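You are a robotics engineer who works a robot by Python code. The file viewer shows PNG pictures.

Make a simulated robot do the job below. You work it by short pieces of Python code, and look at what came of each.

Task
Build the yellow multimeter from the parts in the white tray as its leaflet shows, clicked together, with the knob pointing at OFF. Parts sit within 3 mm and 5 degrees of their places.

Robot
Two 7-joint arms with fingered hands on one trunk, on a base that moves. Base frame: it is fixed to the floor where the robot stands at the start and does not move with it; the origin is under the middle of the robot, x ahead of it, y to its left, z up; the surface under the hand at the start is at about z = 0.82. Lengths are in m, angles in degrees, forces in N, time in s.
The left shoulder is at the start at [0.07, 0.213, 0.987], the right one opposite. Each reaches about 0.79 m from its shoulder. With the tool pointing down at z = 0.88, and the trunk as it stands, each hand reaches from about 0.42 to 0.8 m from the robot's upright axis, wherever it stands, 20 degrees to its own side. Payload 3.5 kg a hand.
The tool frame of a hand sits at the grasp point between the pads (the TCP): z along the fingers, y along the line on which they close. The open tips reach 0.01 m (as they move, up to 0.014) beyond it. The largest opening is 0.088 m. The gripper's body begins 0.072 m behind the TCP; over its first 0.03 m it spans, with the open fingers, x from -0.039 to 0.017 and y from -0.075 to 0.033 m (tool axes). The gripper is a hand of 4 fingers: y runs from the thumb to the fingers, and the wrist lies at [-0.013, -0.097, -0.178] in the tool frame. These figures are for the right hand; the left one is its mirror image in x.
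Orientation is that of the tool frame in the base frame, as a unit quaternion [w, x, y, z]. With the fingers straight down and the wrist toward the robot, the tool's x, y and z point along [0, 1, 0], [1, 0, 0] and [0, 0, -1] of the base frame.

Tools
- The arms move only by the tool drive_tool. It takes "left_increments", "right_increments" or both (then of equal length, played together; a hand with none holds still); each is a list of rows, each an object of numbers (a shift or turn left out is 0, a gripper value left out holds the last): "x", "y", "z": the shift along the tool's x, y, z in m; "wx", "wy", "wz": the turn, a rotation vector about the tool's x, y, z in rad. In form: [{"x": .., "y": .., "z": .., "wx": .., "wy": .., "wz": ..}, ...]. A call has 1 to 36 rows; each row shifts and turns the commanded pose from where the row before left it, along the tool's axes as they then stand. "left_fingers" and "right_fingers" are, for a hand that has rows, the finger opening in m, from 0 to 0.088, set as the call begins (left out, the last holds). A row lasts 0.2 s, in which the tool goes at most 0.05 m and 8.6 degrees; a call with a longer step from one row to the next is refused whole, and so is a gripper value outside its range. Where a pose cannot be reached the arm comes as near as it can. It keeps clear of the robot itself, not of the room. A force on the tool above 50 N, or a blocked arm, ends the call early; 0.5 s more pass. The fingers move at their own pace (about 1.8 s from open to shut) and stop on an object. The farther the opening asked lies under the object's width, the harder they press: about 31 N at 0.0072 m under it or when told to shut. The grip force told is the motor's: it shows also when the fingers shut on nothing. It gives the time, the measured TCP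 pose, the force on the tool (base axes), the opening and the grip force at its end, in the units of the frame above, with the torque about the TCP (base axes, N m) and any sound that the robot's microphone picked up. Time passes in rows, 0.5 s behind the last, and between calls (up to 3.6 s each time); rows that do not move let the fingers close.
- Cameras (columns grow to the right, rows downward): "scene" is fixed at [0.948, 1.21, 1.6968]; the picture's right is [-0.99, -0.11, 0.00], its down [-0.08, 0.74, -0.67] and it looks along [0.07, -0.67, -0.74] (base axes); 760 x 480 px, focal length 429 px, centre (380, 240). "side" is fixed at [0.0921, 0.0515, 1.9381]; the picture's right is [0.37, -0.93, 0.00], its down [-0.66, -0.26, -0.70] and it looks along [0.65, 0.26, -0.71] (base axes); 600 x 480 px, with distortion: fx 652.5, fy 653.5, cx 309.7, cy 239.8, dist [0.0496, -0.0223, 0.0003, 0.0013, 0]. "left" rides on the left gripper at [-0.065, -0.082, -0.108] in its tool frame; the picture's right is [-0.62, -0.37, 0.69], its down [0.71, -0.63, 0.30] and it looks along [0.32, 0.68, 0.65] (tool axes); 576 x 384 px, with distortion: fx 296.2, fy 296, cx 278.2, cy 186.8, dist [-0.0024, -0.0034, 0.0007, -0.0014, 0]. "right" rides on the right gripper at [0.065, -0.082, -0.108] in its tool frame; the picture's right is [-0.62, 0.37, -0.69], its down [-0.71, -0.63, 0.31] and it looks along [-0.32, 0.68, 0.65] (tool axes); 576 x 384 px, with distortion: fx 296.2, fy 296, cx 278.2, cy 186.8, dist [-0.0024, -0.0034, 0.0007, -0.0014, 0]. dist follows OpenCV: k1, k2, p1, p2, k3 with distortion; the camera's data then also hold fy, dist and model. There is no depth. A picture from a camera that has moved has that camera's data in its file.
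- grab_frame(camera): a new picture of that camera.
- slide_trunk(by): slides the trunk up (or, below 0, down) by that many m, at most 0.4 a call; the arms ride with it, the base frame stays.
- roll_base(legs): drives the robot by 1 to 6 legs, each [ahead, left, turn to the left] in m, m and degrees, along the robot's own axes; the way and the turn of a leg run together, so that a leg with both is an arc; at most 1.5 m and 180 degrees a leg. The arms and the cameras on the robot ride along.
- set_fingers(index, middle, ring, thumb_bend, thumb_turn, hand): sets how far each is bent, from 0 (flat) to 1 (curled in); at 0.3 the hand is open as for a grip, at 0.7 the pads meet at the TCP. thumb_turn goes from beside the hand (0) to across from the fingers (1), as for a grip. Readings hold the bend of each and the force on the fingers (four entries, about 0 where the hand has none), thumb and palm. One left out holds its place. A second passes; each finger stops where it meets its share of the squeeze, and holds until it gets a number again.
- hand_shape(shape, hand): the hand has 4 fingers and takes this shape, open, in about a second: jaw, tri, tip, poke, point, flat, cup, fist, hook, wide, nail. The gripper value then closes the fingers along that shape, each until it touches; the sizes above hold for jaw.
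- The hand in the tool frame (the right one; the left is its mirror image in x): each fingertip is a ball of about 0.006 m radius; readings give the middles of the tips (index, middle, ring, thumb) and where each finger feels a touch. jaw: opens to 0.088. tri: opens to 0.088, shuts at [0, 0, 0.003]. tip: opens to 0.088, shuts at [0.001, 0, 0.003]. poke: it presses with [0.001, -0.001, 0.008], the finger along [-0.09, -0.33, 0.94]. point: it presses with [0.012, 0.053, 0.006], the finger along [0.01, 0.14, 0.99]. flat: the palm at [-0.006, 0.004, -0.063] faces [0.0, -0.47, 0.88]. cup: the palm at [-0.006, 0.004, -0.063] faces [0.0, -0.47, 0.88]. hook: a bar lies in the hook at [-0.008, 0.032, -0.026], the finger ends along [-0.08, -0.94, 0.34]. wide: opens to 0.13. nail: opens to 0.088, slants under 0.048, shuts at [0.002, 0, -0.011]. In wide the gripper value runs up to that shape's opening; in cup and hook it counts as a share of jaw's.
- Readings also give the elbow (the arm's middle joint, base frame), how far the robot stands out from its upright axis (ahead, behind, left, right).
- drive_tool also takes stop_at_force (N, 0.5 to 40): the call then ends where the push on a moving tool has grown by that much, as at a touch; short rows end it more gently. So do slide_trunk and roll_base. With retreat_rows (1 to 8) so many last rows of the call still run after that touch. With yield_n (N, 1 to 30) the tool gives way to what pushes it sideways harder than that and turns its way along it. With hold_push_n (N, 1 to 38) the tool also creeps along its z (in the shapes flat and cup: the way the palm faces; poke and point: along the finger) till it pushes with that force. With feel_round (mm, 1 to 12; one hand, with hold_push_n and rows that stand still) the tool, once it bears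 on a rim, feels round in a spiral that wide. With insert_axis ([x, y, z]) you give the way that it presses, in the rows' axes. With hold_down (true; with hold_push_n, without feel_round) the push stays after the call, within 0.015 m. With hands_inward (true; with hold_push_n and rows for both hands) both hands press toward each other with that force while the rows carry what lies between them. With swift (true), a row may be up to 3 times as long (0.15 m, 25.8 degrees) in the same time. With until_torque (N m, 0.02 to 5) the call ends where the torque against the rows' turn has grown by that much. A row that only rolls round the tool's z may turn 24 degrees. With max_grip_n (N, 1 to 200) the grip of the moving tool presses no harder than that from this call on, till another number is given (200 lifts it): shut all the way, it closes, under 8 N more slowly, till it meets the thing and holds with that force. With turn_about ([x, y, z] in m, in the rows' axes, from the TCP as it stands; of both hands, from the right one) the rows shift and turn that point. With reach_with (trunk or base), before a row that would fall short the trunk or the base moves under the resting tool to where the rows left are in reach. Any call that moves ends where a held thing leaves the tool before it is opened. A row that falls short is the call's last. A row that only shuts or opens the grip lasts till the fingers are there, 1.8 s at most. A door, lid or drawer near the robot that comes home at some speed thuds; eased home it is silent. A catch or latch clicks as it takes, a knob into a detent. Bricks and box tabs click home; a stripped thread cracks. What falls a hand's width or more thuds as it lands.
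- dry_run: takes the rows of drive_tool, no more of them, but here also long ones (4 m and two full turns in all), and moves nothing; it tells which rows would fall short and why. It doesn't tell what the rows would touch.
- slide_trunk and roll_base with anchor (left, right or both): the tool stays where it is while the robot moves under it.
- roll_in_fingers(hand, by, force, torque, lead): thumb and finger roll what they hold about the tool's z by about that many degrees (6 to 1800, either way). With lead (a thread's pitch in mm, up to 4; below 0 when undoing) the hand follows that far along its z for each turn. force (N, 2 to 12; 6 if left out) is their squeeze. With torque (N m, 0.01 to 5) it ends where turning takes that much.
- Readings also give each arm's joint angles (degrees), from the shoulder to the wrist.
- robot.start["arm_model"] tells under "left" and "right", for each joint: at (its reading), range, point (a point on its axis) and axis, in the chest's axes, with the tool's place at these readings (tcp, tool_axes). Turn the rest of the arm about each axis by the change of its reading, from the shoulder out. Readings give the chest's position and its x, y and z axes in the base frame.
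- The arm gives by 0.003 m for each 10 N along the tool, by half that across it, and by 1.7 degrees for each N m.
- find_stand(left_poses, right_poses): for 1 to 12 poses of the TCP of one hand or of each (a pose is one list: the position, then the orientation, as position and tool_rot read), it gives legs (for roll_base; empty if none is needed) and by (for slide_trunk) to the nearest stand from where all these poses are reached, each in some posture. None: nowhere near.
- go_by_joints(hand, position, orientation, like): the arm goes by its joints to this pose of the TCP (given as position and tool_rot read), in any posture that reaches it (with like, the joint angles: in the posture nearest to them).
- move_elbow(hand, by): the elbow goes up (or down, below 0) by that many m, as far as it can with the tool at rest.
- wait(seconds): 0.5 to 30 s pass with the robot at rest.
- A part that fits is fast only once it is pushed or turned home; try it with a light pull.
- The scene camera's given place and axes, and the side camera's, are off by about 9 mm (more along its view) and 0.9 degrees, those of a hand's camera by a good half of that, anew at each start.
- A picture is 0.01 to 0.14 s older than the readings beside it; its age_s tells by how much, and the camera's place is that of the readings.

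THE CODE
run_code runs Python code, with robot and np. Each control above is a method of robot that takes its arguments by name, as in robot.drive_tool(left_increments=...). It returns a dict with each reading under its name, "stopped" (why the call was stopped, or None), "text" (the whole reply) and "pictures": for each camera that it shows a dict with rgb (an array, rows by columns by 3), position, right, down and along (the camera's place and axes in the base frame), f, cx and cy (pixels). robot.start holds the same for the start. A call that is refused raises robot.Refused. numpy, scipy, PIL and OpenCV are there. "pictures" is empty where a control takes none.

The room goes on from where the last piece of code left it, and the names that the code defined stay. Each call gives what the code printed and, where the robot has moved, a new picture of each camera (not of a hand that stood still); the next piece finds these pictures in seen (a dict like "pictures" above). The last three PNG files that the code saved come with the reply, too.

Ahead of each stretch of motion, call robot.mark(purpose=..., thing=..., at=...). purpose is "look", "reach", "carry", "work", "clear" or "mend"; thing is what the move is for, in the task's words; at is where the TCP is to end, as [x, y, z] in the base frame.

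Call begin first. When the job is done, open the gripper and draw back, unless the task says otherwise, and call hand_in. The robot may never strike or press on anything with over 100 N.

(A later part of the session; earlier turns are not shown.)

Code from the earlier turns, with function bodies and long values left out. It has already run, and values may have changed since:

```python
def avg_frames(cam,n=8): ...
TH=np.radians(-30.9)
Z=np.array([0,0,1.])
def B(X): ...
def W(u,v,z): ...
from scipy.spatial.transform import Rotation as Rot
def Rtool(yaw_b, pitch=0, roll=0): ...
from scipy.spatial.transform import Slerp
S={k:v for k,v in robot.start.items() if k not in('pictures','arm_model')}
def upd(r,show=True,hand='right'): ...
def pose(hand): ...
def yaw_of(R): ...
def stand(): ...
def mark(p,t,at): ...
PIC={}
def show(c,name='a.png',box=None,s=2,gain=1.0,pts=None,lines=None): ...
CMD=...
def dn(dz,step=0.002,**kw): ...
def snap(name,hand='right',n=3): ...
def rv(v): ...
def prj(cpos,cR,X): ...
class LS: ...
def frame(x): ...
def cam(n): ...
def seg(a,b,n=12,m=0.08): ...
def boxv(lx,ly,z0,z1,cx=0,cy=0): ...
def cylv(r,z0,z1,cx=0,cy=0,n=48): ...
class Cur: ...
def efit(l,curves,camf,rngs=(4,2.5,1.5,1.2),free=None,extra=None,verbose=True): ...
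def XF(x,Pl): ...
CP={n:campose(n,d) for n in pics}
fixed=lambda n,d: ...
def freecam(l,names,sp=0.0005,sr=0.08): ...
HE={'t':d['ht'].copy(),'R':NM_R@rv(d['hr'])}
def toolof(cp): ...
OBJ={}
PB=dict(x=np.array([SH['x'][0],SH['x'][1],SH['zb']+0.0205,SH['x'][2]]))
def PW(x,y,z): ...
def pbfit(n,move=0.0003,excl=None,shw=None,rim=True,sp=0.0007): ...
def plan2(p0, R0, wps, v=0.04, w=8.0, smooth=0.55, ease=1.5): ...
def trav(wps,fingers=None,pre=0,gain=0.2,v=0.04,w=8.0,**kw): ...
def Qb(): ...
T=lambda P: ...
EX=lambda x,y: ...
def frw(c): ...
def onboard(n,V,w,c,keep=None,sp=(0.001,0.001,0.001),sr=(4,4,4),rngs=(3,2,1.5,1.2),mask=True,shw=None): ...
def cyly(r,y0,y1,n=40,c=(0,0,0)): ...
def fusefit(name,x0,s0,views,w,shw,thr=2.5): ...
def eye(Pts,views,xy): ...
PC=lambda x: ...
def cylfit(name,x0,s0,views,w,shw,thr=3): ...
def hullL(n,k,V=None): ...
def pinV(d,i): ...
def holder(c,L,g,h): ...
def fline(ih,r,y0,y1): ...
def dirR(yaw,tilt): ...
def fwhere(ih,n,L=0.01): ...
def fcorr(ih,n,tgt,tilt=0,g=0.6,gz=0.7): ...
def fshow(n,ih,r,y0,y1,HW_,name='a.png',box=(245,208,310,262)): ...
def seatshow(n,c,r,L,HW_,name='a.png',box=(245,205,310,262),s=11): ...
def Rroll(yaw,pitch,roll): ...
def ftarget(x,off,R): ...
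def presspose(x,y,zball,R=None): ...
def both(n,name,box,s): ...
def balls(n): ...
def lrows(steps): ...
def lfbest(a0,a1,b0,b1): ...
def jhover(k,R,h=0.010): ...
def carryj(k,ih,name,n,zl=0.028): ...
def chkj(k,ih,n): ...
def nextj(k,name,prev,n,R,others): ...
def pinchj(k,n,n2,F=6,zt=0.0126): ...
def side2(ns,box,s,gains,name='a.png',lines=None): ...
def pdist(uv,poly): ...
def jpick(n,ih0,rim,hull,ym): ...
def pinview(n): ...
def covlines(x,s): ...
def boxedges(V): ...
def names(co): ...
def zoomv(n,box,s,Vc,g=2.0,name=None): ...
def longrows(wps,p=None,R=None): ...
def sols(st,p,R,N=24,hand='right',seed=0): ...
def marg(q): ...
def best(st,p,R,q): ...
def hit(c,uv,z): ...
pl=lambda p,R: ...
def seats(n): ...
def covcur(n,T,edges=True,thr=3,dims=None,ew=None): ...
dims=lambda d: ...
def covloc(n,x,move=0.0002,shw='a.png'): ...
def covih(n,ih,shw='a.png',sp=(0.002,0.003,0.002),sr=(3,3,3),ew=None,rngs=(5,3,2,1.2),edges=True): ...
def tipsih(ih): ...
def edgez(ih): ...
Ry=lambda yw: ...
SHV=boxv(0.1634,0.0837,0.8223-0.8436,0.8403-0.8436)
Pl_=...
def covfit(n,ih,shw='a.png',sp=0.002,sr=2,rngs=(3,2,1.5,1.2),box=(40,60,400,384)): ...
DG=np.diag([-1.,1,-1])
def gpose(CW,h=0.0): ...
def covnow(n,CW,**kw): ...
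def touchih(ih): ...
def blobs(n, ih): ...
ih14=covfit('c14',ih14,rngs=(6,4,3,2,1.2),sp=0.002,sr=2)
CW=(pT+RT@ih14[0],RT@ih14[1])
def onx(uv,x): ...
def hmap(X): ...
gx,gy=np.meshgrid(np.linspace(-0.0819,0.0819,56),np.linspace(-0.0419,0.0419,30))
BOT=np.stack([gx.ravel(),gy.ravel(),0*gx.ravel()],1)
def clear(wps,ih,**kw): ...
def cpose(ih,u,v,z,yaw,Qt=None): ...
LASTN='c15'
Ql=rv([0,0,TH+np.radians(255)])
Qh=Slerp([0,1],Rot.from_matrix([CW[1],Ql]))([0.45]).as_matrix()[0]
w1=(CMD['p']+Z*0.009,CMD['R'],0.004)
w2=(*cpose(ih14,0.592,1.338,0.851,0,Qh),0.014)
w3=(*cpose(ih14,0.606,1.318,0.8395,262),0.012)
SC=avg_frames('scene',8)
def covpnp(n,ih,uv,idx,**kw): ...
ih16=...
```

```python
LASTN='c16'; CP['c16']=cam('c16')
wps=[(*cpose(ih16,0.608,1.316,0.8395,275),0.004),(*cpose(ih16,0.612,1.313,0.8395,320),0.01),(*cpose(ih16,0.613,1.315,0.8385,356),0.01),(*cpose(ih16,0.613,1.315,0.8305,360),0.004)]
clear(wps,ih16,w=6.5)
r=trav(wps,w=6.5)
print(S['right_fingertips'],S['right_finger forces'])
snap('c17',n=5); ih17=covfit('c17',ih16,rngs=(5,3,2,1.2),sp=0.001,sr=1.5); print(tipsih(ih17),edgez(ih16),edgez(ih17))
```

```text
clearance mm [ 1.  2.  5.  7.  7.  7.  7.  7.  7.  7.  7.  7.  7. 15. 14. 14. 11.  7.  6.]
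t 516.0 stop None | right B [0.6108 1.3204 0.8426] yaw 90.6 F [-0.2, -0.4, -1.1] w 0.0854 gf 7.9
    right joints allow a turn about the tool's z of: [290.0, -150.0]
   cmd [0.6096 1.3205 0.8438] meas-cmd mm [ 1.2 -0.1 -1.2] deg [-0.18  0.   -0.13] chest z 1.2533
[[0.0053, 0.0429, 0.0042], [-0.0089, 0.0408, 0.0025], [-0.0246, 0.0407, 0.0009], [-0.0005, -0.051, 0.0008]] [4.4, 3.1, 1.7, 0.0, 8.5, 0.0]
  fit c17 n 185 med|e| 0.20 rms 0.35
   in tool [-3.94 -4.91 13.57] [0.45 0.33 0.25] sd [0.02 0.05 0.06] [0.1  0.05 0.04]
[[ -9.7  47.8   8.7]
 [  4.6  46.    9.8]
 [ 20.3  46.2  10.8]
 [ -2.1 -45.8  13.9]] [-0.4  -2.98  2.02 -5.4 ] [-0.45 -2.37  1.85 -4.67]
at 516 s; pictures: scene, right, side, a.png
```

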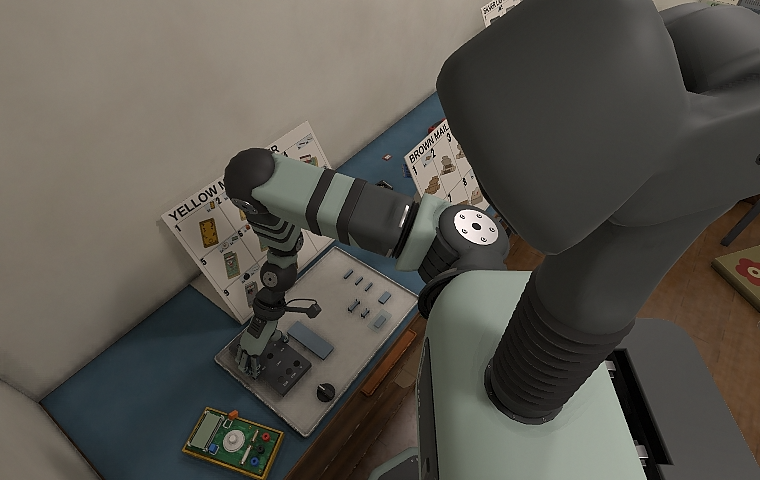

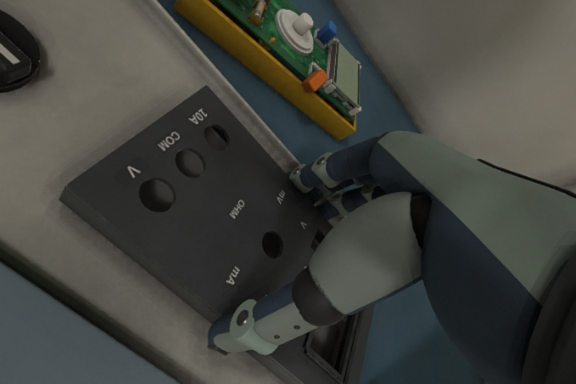

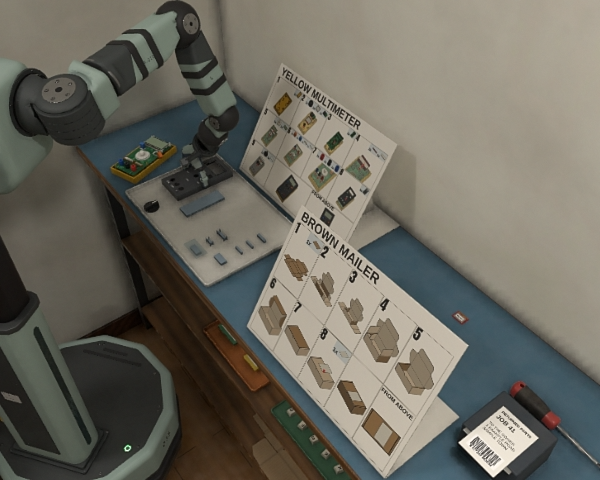

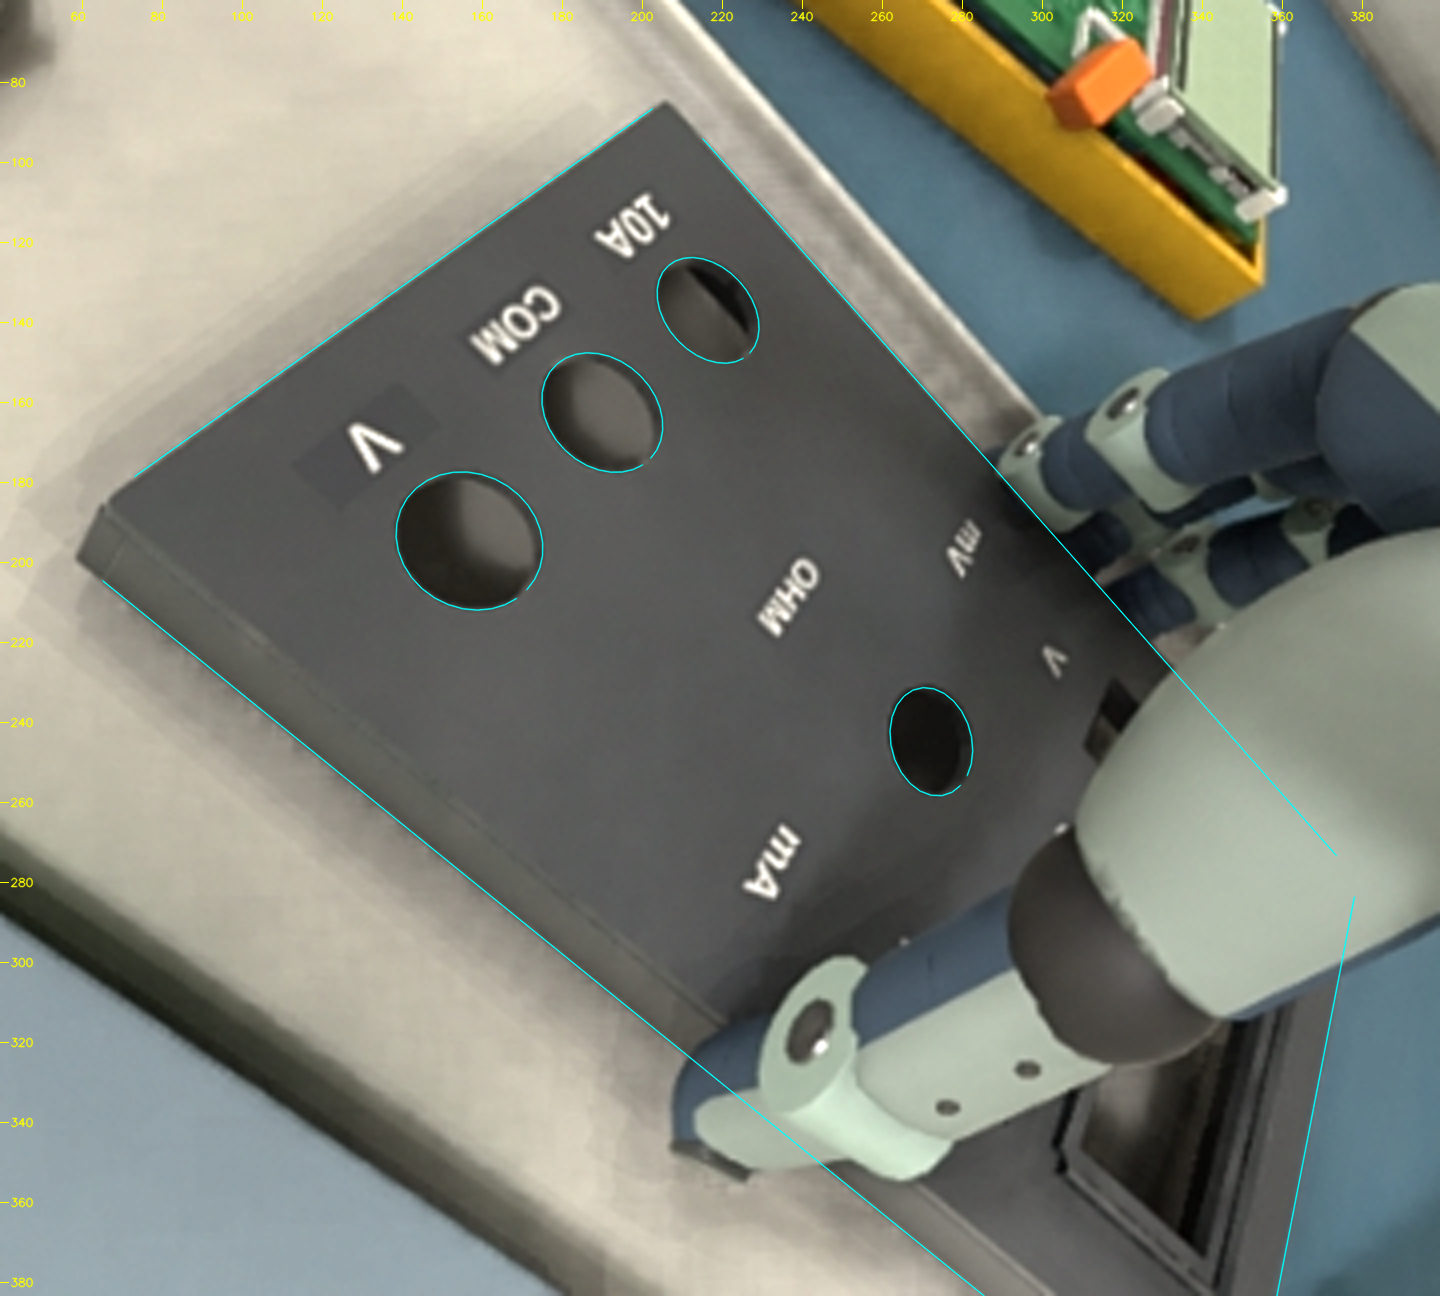

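```python
r=dn(0.0062,step=0.0016,stop_at_force=2)
snap('c18',n=8); ih18=covfit('c18',ih17,rngs=(4,3,2,1.2),sp=0.001,sr=1.5,shw=None); print(tipsih(ih18),edgez(ih18))
p_,R_=toolof(cam('c18')); CW=(p_+R_@ih18[0],R_@ih18[1]); print('centre',B(CW[0]),'x',B(CW[1][:,0]),'z',B(CW[1][:,2]))
side2(['c17','c18'],(285,45,355,115),10,[1.8,1.8])
SC=avg_frames('scene',12); SD=avg_frames('side',12)
show(SC,'b.png',(215,402,247,432),30,1.7); show(SD,'c.png',(135,130,180,170),24,1.7)
```

```text
t 517.6 stop stopped in row 4 (right hand): the force on the tool changed by as much as was asked; the commanded pose now lies on the row's line, as far along as the tool got | right B [0.6105 1.3189 0.8388] yaw 90.6 F [-0.5, 0.6, 0.6] w 0.0853 gf 7.9
    right joints allow a turn about the tool's z of: [300.0, -150.0] | stopped in row 4 (right hand): the force on the tool changed by as much as was asked; the commanded pose now lies on the row's line, as far along as the tool got
   cmd [0.6099 1.3205 0.8388] meas-cmd mm [ 0.7 -1.5  0. ] deg [-0.15  0.   -0.11] chest z 1.2533
  fit c18 n 183 med|e| 0.21 rms 0.38
   in tool [-3.95 -5.17 12.98] [-0.02 -0.72 -0.19] sd [0.02 0.05 0.06] [0.1  0.05 0.04]
[[ -9.5  48.1   8.2]
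 [  4.8  46.3   9.2]
 [ 19.   46.6  10.4]
 [ -2.1 -45.6  13.4]] [-1.01 -2.97  2.27 -6.25]
centre [0.6147 1.3134 0.8269] x [ 1.     -0.003   0.0071] z [-0.007   0.0091  0.9999]
at 518 s; pictures: scene, right, side, a.png, b.png, c.png
```

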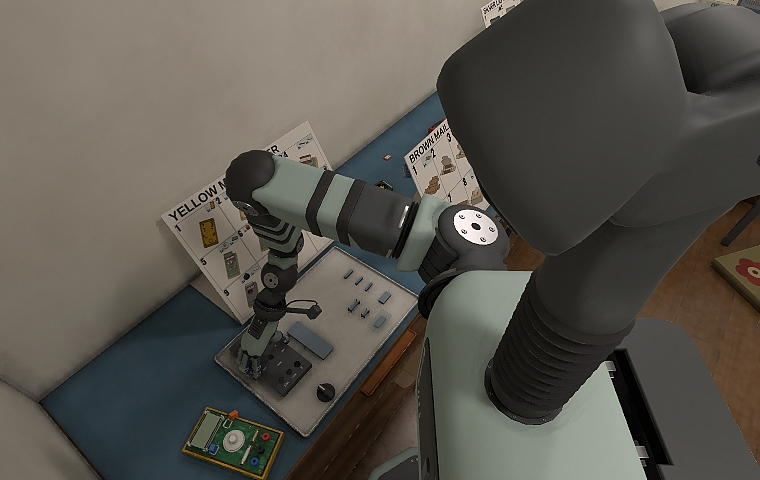

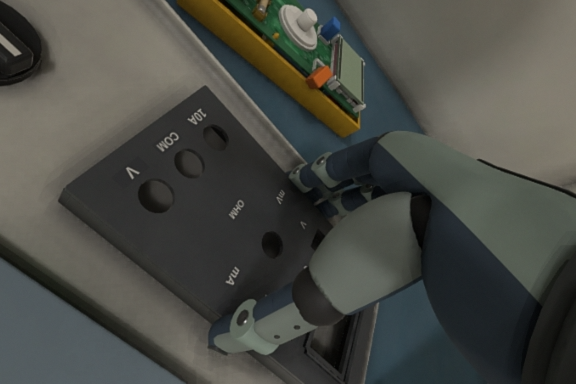

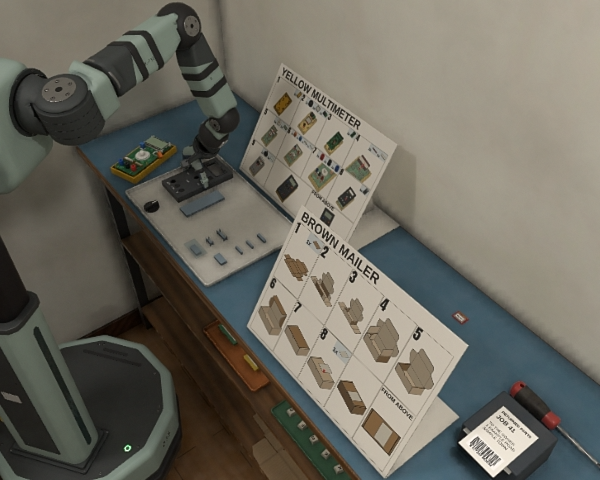

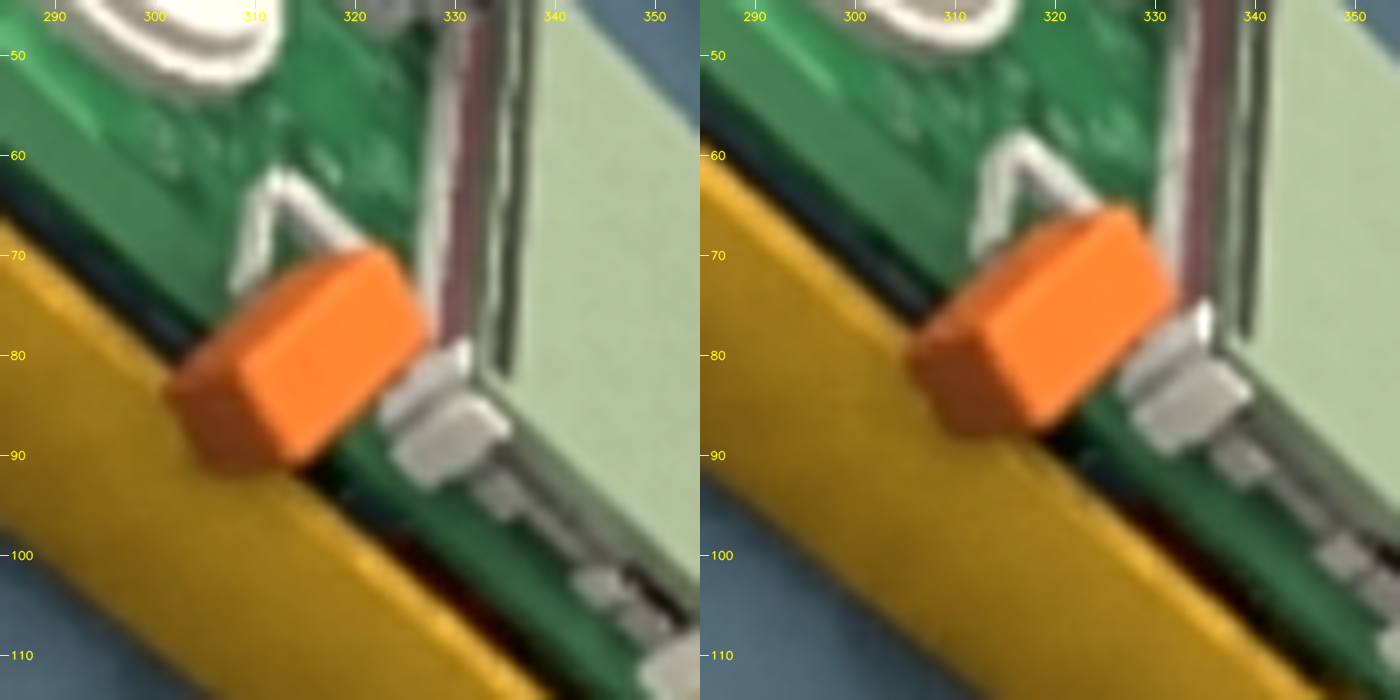

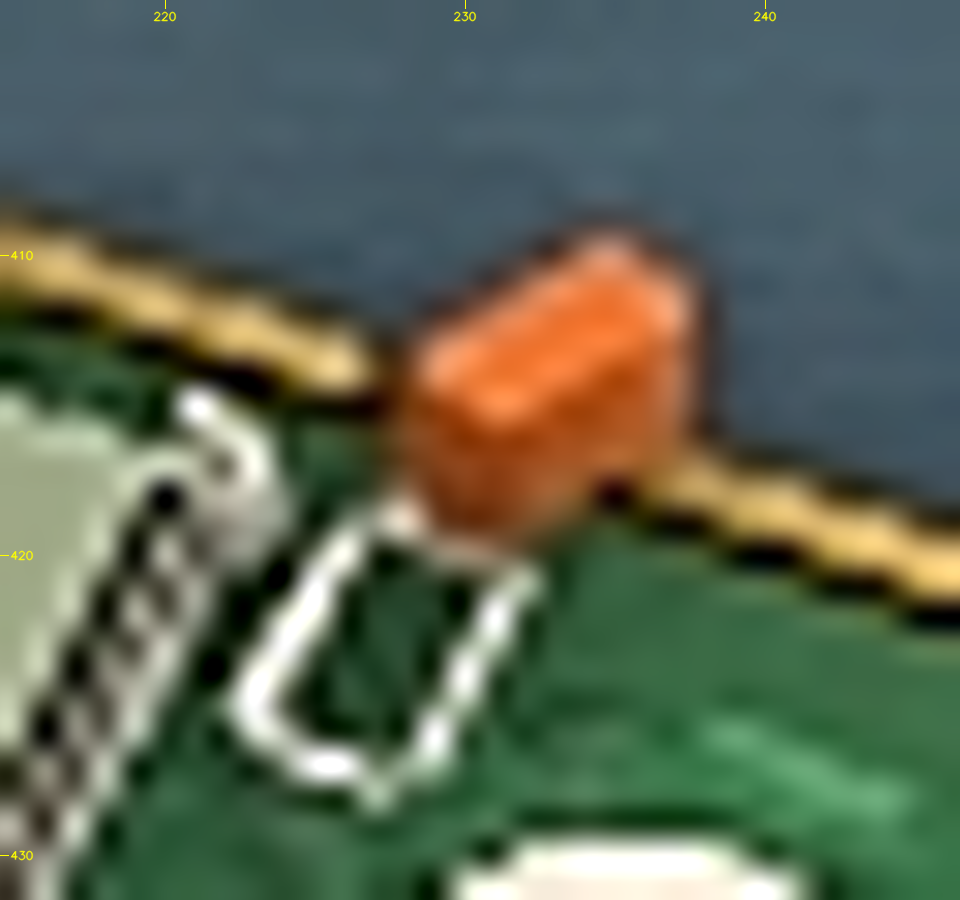

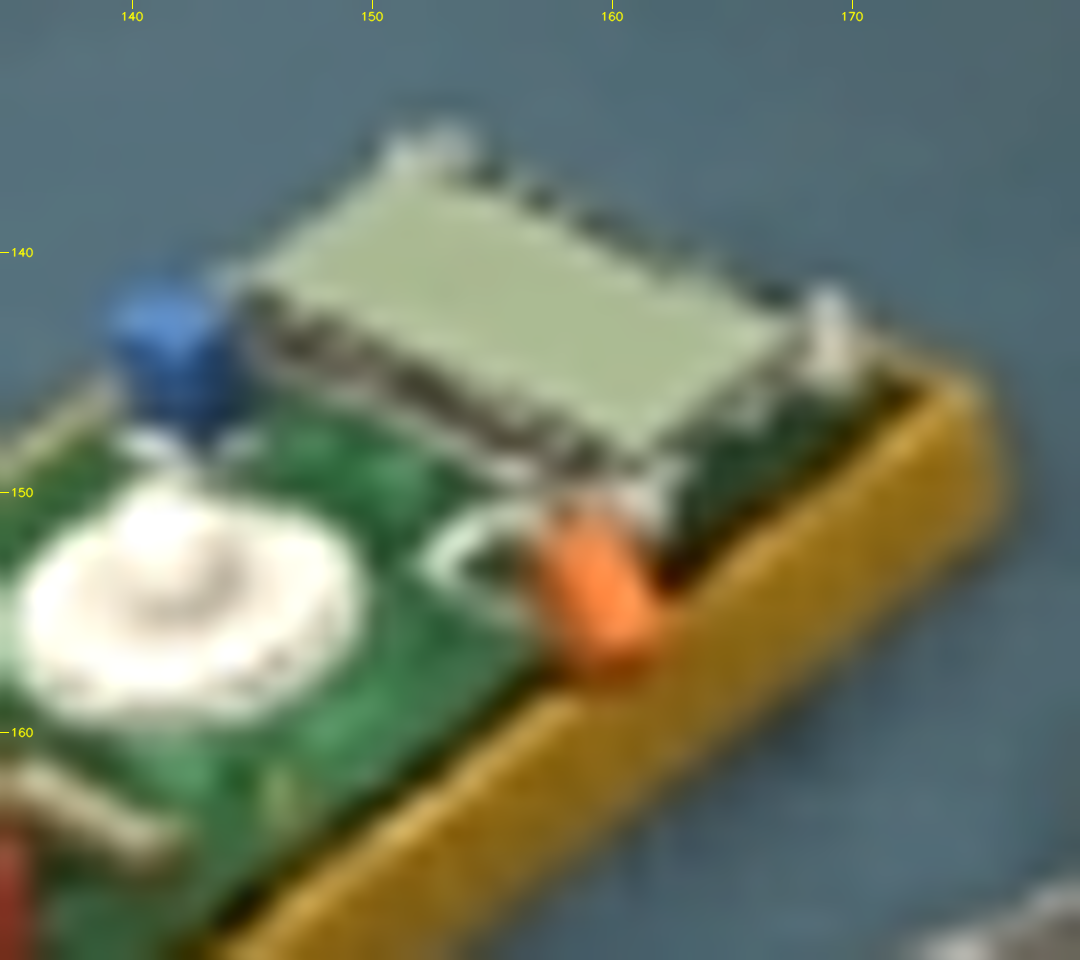

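```python
print(OBJ['bO'])
BW,BD,BH=0.0083,0.011,0.015
BV8=boxv(BW,BD,0,BH)
# locate both pictures on the shell's outline
for n in ('c17','c18'):
    CP.pop(n,None); l=LS(); cf=freecam(l,[n],0.001,0.12)
    cs=[Cur(n,lambda d:XF(PB['x'],seg([-0.06,-0.04185,-0.0213],[0.0817,-0.04185,-0.0213],30,0.02)),None,mask=None),
        Cur(n,lambda d:XF(PB['x'],seg([0.0817,-0.04185,-0.0213],[0.0817,-0.04185,-0.0033],8,0.15)),None,mask=None),
        Cur(n,lambda d:XF(PB['x'],cylv(0.006,0.0055,0.0165,cx=-0.003)),None,hull=True,mask=None,keep=lambda uv:uv[:,1]<np.percentile(uv[:,1],35)),
        Cur(n,lambda d:XF(PB['x'],BV8+[0.0245,0.0238,0]),(-0.5,-0.3,0.8),hull=True,mask=None,step=1.5)]
    d=efit(l,cs,cf,rngs=(3,2,1.5,1.2)); CP[n]=cf(n,d); print(B(d['dp'+n])*1e3,l.sd['dp'+n]*1e3)
Pb=np.array([[-1,1,1],[-1,1,0],[1,1,0],[1,1,1],[-1,-1,1],[1,-1,1],[-1,-1,0]])*[BW/2,BD/2,BH]
ub=np.array([(312.0,76.8),(327.3,65.5),(333,74),(319,88.3),(305.3,80.5),(311,89),(320,67.2)])
R0=Rot.from_euler('xz',[105,-25],degrees=True).as_matrix()
l=LS(); l.add('t',[0.024,-0.031,0.007],0.004); l.add('r',[0,0,0],0.3)
TB=lambda d,P_: XF(PB['x'],np.asarray(P_)@(rv(d['r'])@R0).T+d['t'])
d=l.solve(lambda d:((prj(*cam('c18'),TB(d,Pb))-ub)/0.6).ravel()); print((prj(*cam('c18'),TB(d,Pb))-ub).round(1).tolist())
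cs=[Cur(n,lambda d:TB(d,BV8),(0.7,-0.9,0.2),hull=True,mask=None,step=1.5) for n in ('c17','c18')]
d=efit(l,cs,fixed,rngs=(2,1.5,1.2),extra=lambda d:((prj(*cam('c18'),TB(d,Pb[:1]))-ub[:1])/0.3).ravel())
BO=(d['t'].copy(),rv(d['r'])@R0); print((BO[0]*1e3).round(1),(l.sd['t']*1e3).round(1),np.degrees(l.sd['r']).round(1)); print(BO[1].T.round(2)); print(((BV8@BO[1].T+BO[0])*1e3).round(1))
show(PIC['c18'],'a.png',(290,45,350,105),18,1.7,lines=[prj(*cam('c18'),e) for e in boxedges(TB(d,BV8))]+[prj(*cam('c18'),XF(PB['x'],e)) for e in boxedges(SHV)])
```

```text
{'x': array([0.6388, 1.0562, 0.8247, 1.0247]), 's': array([0.0083, 0.011 , 0.0151]), 'w': (0.7, 0, -0.7)}
  fit c17 n 72 med|e| 0.13 rms 0.35
[0.5456 0.5036 1.9666] [0.3328 0.263  0.3425]
  fit c18 n 71 med|e| 0.13 rms 0.37
[-0.0568  1.0927  0.4744] [0.3364 0.2644 0.3381]
[[0.4, 0.9], [-0.3, -0.6], [-0.0, 0.8], [-0.4, -0.8], [0.2, -0.7], [0.6, 0.1], [-0.4, 0.3]]
  fit c17 n 39 med|e| 0.11 rms 0.19
  fit c18 n 40 med|e| 0.14 rms 0.17
[ 21.6 -37.1  10.9] [0.5 1.  0.6] [1.4 0.9 0.6]
[[ 0.94 -0.3  -0.19]
 [ 0.   -0.53  0.85]
 [-0.35 -0.79 -0.5 ]]
[[ 17.7 -33.    7.1]
 [ 25.5 -35.4   5.5]
 [ 25.5 -41.3  14.8]
 [ 17.7 -38.8  16.4]
 [ 12.4 -44.8  -0.4]
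 [ 20.2 -47.3  -2. ]
 [ 20.2 -53.2   7.3]
 [ 12.4 -50.7   8.9]]
at 518 s; pictures: a.png
```

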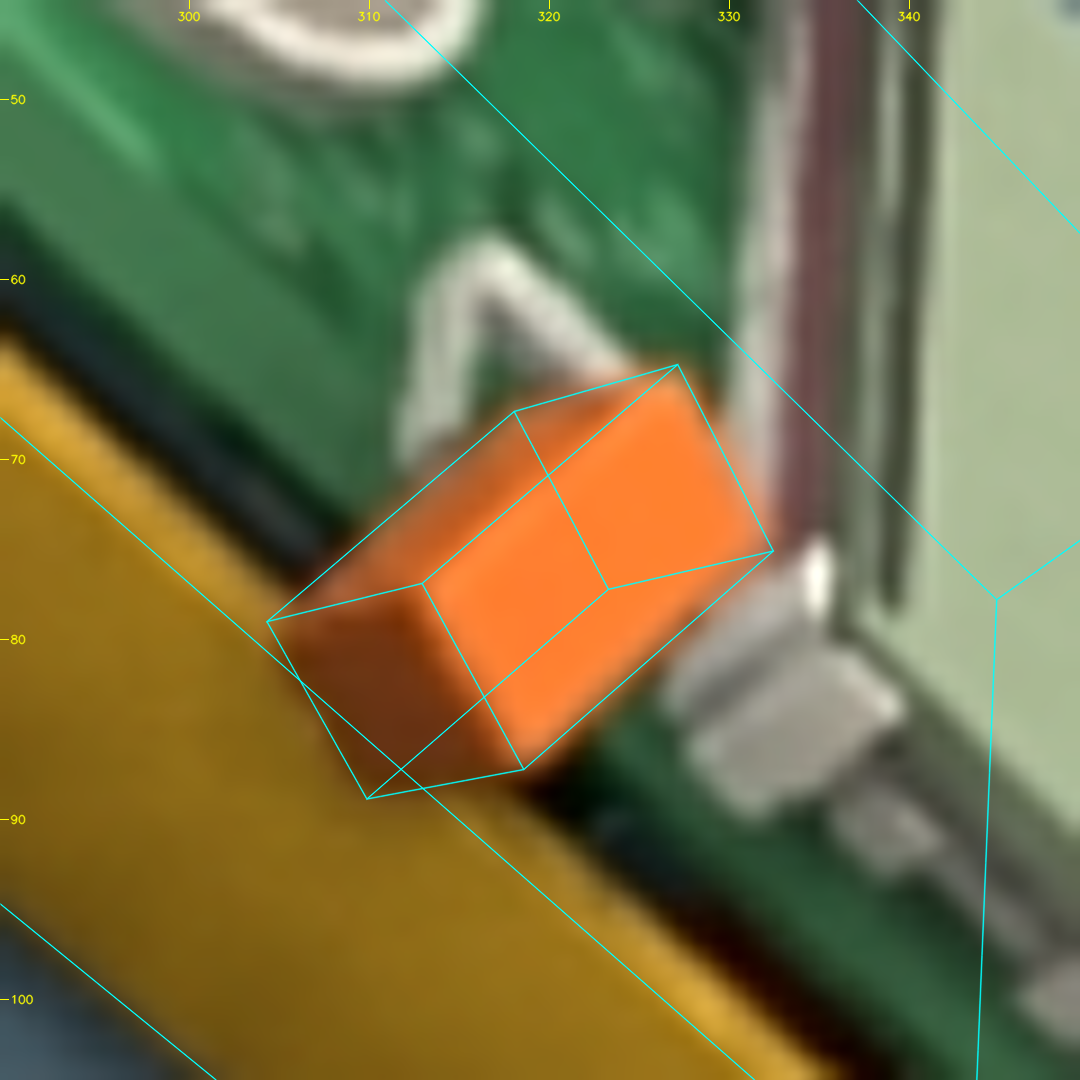

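```python
Ps=np.array([[81.7,-41.85,-3.3],[-81.7,-41.85,-3.3],[81.7,41.85,-3.3],[-3,0,16.5],[-59,-22.15,14.1],[-59,0,14.1],[-59,22.07,14.1],[24.4,-24.2,2]])*1e-3
us=np.array([(206.8,406.6),(284.4,432.3),(181.5,450.5),(232.5,438.6),(265.9,436.4),(260.3,448.2),(254.3,460.9),(227.9,423.8)])-0.5
Rs0=np.array([SC['right'],SC['down'],SC['along']]).T; ps0=np.array(SC['position'])
def scp(d,X): c=(X-(ps0+d['sp']))@(rv(d['sr'])@Rs0); return np.stack([SC['f']*c[:,0]/c[:,2]+SC['cx'],SC['f']*c[:,1]/c[:,2]+SC['cy']],1)
ls=LS(); ls.add('sp',[0,0,0],0.01); ls.add('sr',[0,0,0],0.02); DS=ls.solve(lambda d:((scp(d,XF(PB['x'],Ps))-us)/0.4).ravel()); print((scp(DS,XF(PB['x'],Ps))-us).round(1).tolist())
Pb2=np.array([[1,1,0],[-1,1,0],[-1,1,1],[1,1,1],[-1,-1,0],[-1,-1,1]])*[BW/2,BD/2,BH]
ub2=np.array([(228.8,414.2),(232.0,416.0),(238.1,412.1),(235.3,409.7),(231.3,420.5),(238,417)])-0.5
l=LS(); l.add('t',[0.023,-0.032,0.008],0.004); l.add('r',[0,0,0],0.3)
exb=lambda d:np.r_[((prj(*cam('c18'),TB(d,Pb))-(ub-0.5))/0.7).ravel(),((scp(DS,TB(d,Pb2))-ub2)/0.3).ravel()]
d=l.solve(exb); d=efit(l,cs,fixed,rngs=(2,1.5,1.2),extra=exb); print((scp(DS,TB(d,Pb2))-ub2).round(1).tolist())
BO=(d['t'].copy(),rv(d['r'])@R0); print((BO[0]*1e3).round(1),(l.sd['t']*1e3).round(1),np.degrees(l.sd['r']).round(1)); print(BO[1].T.round(2)); print(((BV8@BO[1].T+BO[0])*1e3).round(1))
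show(PIC['c18'],'a.png',(290,45,350,105),14,1.7,lines=[prj(*cam('c18'),e) for e in boxedges(TB(d,BV8))])
show(SC,'b.png',(215,402,247,432),28,1.7,lines=[scp(DS,e) for e in boxedges(TB(d,BV8))])
```

```text
[[0.1, 0.1], [-0.9, 0.1], [0.2, 0.0], [-0.2, -0.2], [0.2, -0.3], [0.2, 0.3], [0.3, 0.3], [-0.2, -0.3]]
  fit c17 n 39 med|e| 0.18 rms 0.21
  fit c18 n 39 med|e| 0.19 rms 0.19
[[0.1, -0.4], [-0.3, -0.1], [0.1, -0.1], [0.1, 0.2], [0.1, 0.2], [-0.1, -0.2]]
[ 23.  -34.1   9.2] [0.1 0.2 0.2] [1.2 0.8 0.5]
[[ 0.94 -0.28 -0.2 ]
 [ 0.02 -0.53  0.85]
 [-0.34 -0.8  -0.49]]
[[ 19.  -30.1   5.4]
 [ 26.8 -32.4   3.7]
 [ 27.  -38.2  13.1]
 [ 19.2 -35.9  14.7]
 [ 13.9 -42.1  -2. ]
 [ 21.7 -44.4  -3.6]
 [ 21.9 -50.2   5.7]
 [ 14.1 -47.9   7.3]]
at 518 s; pictures: a.png, b.png
```

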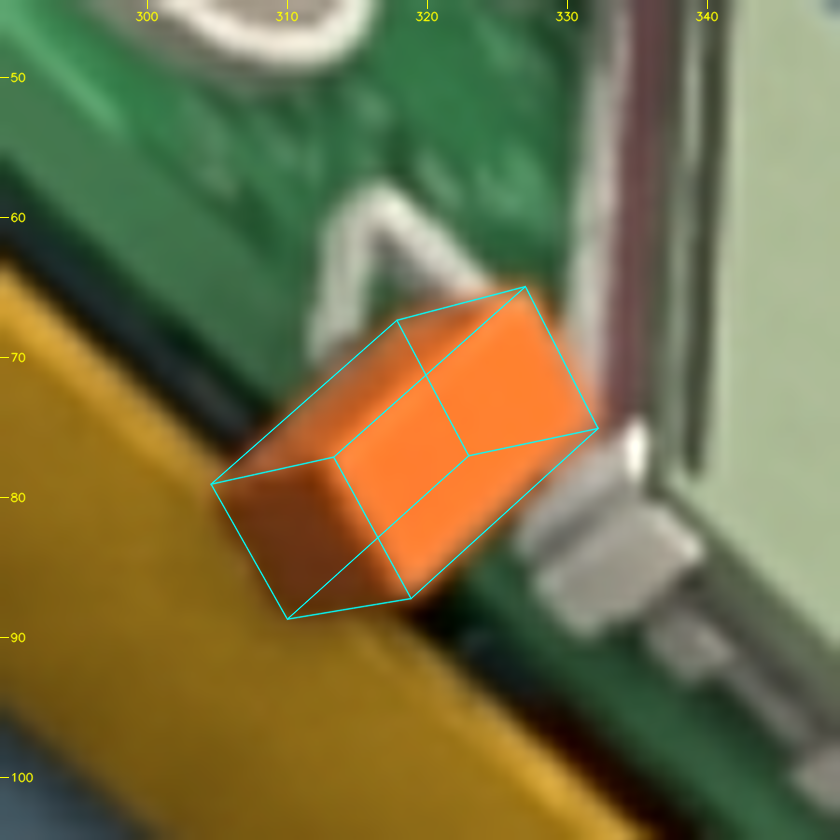

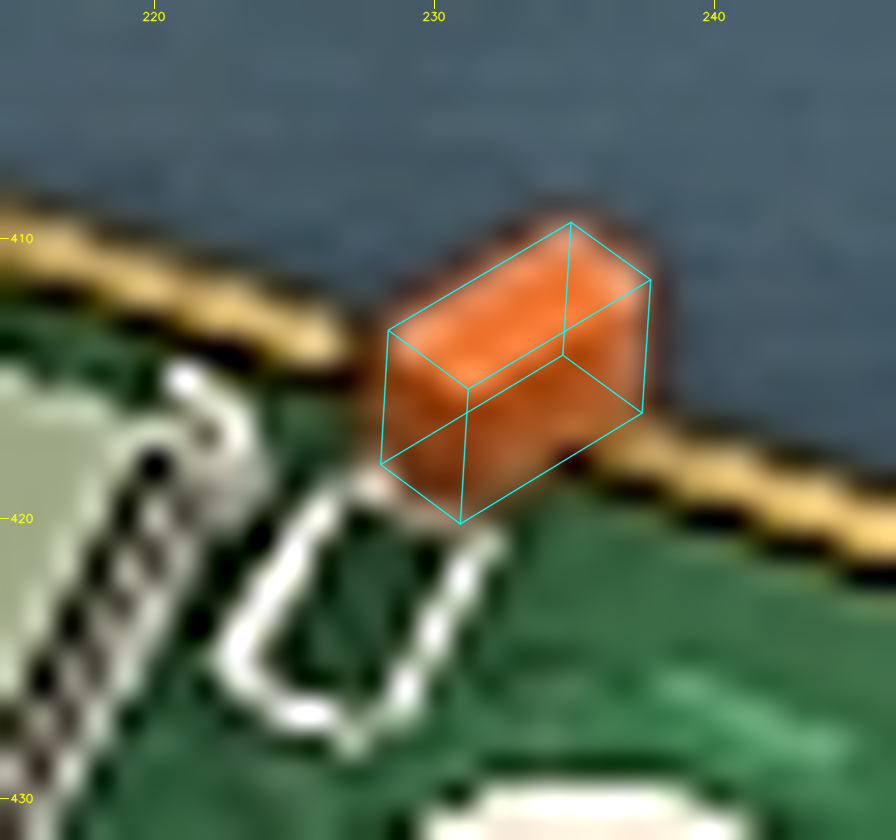

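```python
Qbo=Qb()@BO[1]; pbo=PW(*BO[0])
def bgrasp(Qw,pw,phi,loc=(0,0.001,0.0105)):
    # tool y = button x; tool z = -button z turned by phi toward -button y
    y=Qw[:,0]; z=-Qw[:,2]*np.cos(np.radians(phi))-Qw[:,1]*np.sin(np.radians(phi)); R=np.stack([np.cross(y,z),y,z],1)
    return pw+Qw@np.array(loc)-R@np.array([0.0005,-0.0005,0.0028]),R
HP=np.array([[-0.012,0.027,-0.021,0.0075],[-0.026,0.027,-0.028,0.0075],[-0.032,0.03,-0.06,0.007],[-0.032,0.02,-0.09,0.007],[-0.032,-0.04,-0.09,0.007],[-0.023,-0.005,-0.05,0.006],[0.003,0.02,-0.008,0.0065],[0.005,0.032,-0.022,0.007],[0,-0.018,-0.012,0.0075],[0.008,-0.03,-0.045,0.012],[0.065,-0.082,-0.108,0.022],[0.035,-0.075,-0.11,0.01],[-0.013,-0.097,-0.178,0.055]])
def hmap2(X):
    h=hmap(X); b=B(X); h[(abs(b[:,0]-0.6147)<0.083)&(abs(b[:,1]-1.3134)<0.043)]=0.840; h[b[:,0]<0.41]=0.5; return h
def hclear(p,R):
    o=[]
    for *c,r_ in HP:
        X=p+R@np.array(c); ring=np.array([X]+[X+r_*0.7*np.array([np.cos(a),np.sin(a),0]) for a in np.arange(0,6.28,0.785)]); o.append((X[2]-r_*np.r_[1,[0.71]*8]-hmap2(ring)).min())
    return (np.array(o)*1e3).round(0)
for phi in (75,70,65):
    pg,Rg=bgrasp(Qbo,pbo,phi); print('phi',phi,B(pg),'lean %.0f'%np.degrees(np.arccos(-Rg[2,2])),hclear(pg,Rg))
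    for hd in (36.2,20,8.3):
        print('   ',hd,[(q.round(0).tolist(),round(m)) for q,m,_ in sols((0.1317,1.2825,hd,1.2533),pg,Rg,4)])
```

```text
phi 75 [0.5772 1.4389 0.85  ] lean 46 [ 21.  16.  32.  39.  51.  31.  25.  33.  32.  58. 138. 126.  96.]
    36.2 [([80.0, 45.0, 38.0, 114.0, -20.0, 47.0, -16.0], 30)]
    20 [([76.0, 30.0, 53.0, 102.0, -3.0, 40.0, -12.0], 42)]
    8.3 [([69.0, 19.0, 66.0, 92.0, 7.0, 34.0, -19.0], 42)]
phi 70 [0.5772 1.4388 0.8498] lean 51 [ 19.  13.  26.  31.  43.  27.  24.  32.  31.  56. 135. 125.  84.]
    36.2 [([72.0, 49.0, 44.0, 112.0, -29.0, 44.0, -24.0], 32)]
    20 [([73.0, 31.0, 52.0, 102.0, -12.0, 38.0, -16.0], 42)]
    8.3 [([67.0, 20.0, 64.0, 92.0, -1.0, 32.0, -21.0], 43)]
phi 65 [0.5772 1.4387 0.8496] lean 56 [ 17.   9.  20.  23.  35.  22.  24.  30.  30.  53. 131. 119.  71.]
    36.2 [([61.0, 52.0, 53.0, 110.0, -35.0, 39.0, -31.0], 34)]
    20 [([70.0, 32.0, 51.0, 100.0, -21.0, 36.0, -20.0], 44)]
    8.3 [([65.0, 21.0, 62.0, 91.0, -9.0, 29.0, -23.0], 44)]
at 518 s; pictures: none, as the robot has not moved
```

```python
def bstand(phi,res,yaw,u,v,z):
    Qw=rv([0,0,TH+np.radians(yaw)])@Rot.from_euler('x',res,degrees=True).as_matrix()
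    return bgrasp(Qw,W(u,v,z)+Z*0.0055*np.sin(np.radians(abs(res))),phi)
for yaw in (20,60,90):
  for res in (15,0):
    ps_,Rs_=bstand(70,res,yaw,0.585,1.313,0.840); print('yaw',yaw,'res',res,B(ps_),'lean %.0f'%np.degrees(np.arccos(-Rs_[2,2])),hclear(ps_,Rs_))
    if res:
      for hd in (36.2,8.3): print('   ',hd,[(q.round(0).tolist(),round(m)) for q,m,_ in sols((0.1317,1.2825,hd,1.2533),ps_,Rs_,4)])
```

```text
yaw 20 res 15 [0.5854 1.3134 0.8538] lean 55 [ 28.  44.  67. 100.  87.  55.   9.  15.  13.  21.   3.  49.  84.]
    36.2 []
    8.3 [([49.0, 2.0, 86.0, 80.0, 16.0, 110.0, -115.0], 5)]
yaw 20 res 0 [0.5843 1.3164 0.8519] lean 70 [ 23.  38.  71.  76.  81.  45.   5.   8.   9.   8. -31.  24.  42.]
yaw 60 res 15 [0.585  1.3136 0.8538] lean 55 [ 28.  44.  67.  87. 100.  55.   9.  15.  13.  21.  15.  46.  89.]
    36.2 [([71.0, 37.0, 46.0, 121.0, 14.0, 103.0, -94.0], 12)]
    8.3 [([74.0, 8.0, 54.0, 103.0, 33.0, 86.0, -90.0], 29), ([10.0, 10.0, 112.0, 99.0, -62.0, 40.0, 116.0], 22)]
yaw 60 res 0 [0.5823 1.3152 0.8519] lean 70 [ 23.  38.  71.  81.  81.  45.   5.   8.   9.  11. -20.  17.  64.]
yaw 90 res 15 [0.5847 1.3135 0.8538] lean 55 [28. 44. 67. 87. 87. 55.  9. 15. 13. 21. 15. 53. 89.]
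    36.2 [([156.0, 134.0, -35.0, 124.0, -32.0, 28.0, 138.0], 13), ([8.0, 59.0, 100.0, 123.0, -57.0, 33.0, 147.0], 21)]
    8.3 [([86.0, 0.0, 8.0, 106.0, -60.0, 60.0, -149.0], 23), ([22.0, 36.0, 107.0, 110.0, -18.0, 34.0, 150.0], 22)]
yaw 90 res 0 [0.5815 1.3135 0.8519] lean 70 [ 23.  38.  56.  81.  81.  45.   5.   8.   9.   8. -20.  22.  48.]
at 518 s; pictures: none, as the robot has not moved
```

```python
print([(n,round(yaw_of(toolof(cam(n))[1]))) for n in ('k2','k4','k6','k8','k10')])
p0=CMD['p'].copy(); pe=W(0.59,1.345,0.888)
mark('clear','cover',pe)
r=trav([(p0+Z*0.02,CMD['R'],0.01),(pe,Rtool(60))],fingers=0.094,pre=3)
snap('c19',n=4)
mark('mend','orange button',bgrasp(Qbo,pbo,66)[0])
r=upd(robot.roll_base(legs=[[0,0,-27]],anchor='right')); print(stand(),S['right_joint angles'])
upd(robot.hand_shape(shape='tip',hand='right'))
CMD['p'],CMD['R']=pose('right')
snap('c20',n=5); pbfit('c20',excl=EX,sp=0.001)
show(PIC['c20'],'a.png',None,2.5,1.7,lines=[prj(*cam('c20'),e) for e in boxedges(XF(PB['x'],BV8@BO[1].T+BO[0]))])
```

```text
[('k2', -31), ('k4', 110), ('k6', 110), ('k8', 110), ('k10', 110)]
t 521.0 stop None | right B [0.5916 1.3449 0.8886] yaw 60.2 F [-0.4, 0.1, -0.4] w 0.0921 gf 0.1
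    right joints allow a turn about the tool's z of: [20.0, -170.0]
   cmd [0.59  1.345 0.888] meas-cmd mm [ 1.6 -0.1  0.6] deg [0.11 0.   0.23] chest z 1.2533
t 525.3 stop None | right B [0.5908 1.3404 0.8873] yaw 59.4 F [0.0, -0.8, -0.8] w 0.0922 gf 0.1
(np.float64(0.1278699875746083), np.float64(1.2797009948725013), np.float64(8.899999999999999), 1.2533) [114.7, -15.2, 4.1, 104.0, -23.9, 20.7, -36.7]
t 526.2 stop None | right B [0.5909 1.3405 0.8873] yaw 59.4 F [0.2, 0.3, 0.2] w 0.0823 gf 0.0
   board [0.5432 1.4751 0.8436 0.3477] moved [-0.05  0.03 -0.   -0.08] n 34 med 0.11 cam [ 0.65 -0.33  0.67] sd [0.39 0.33 0.32]
at 526 s; pictures: scene, right, left, side, a.png
```

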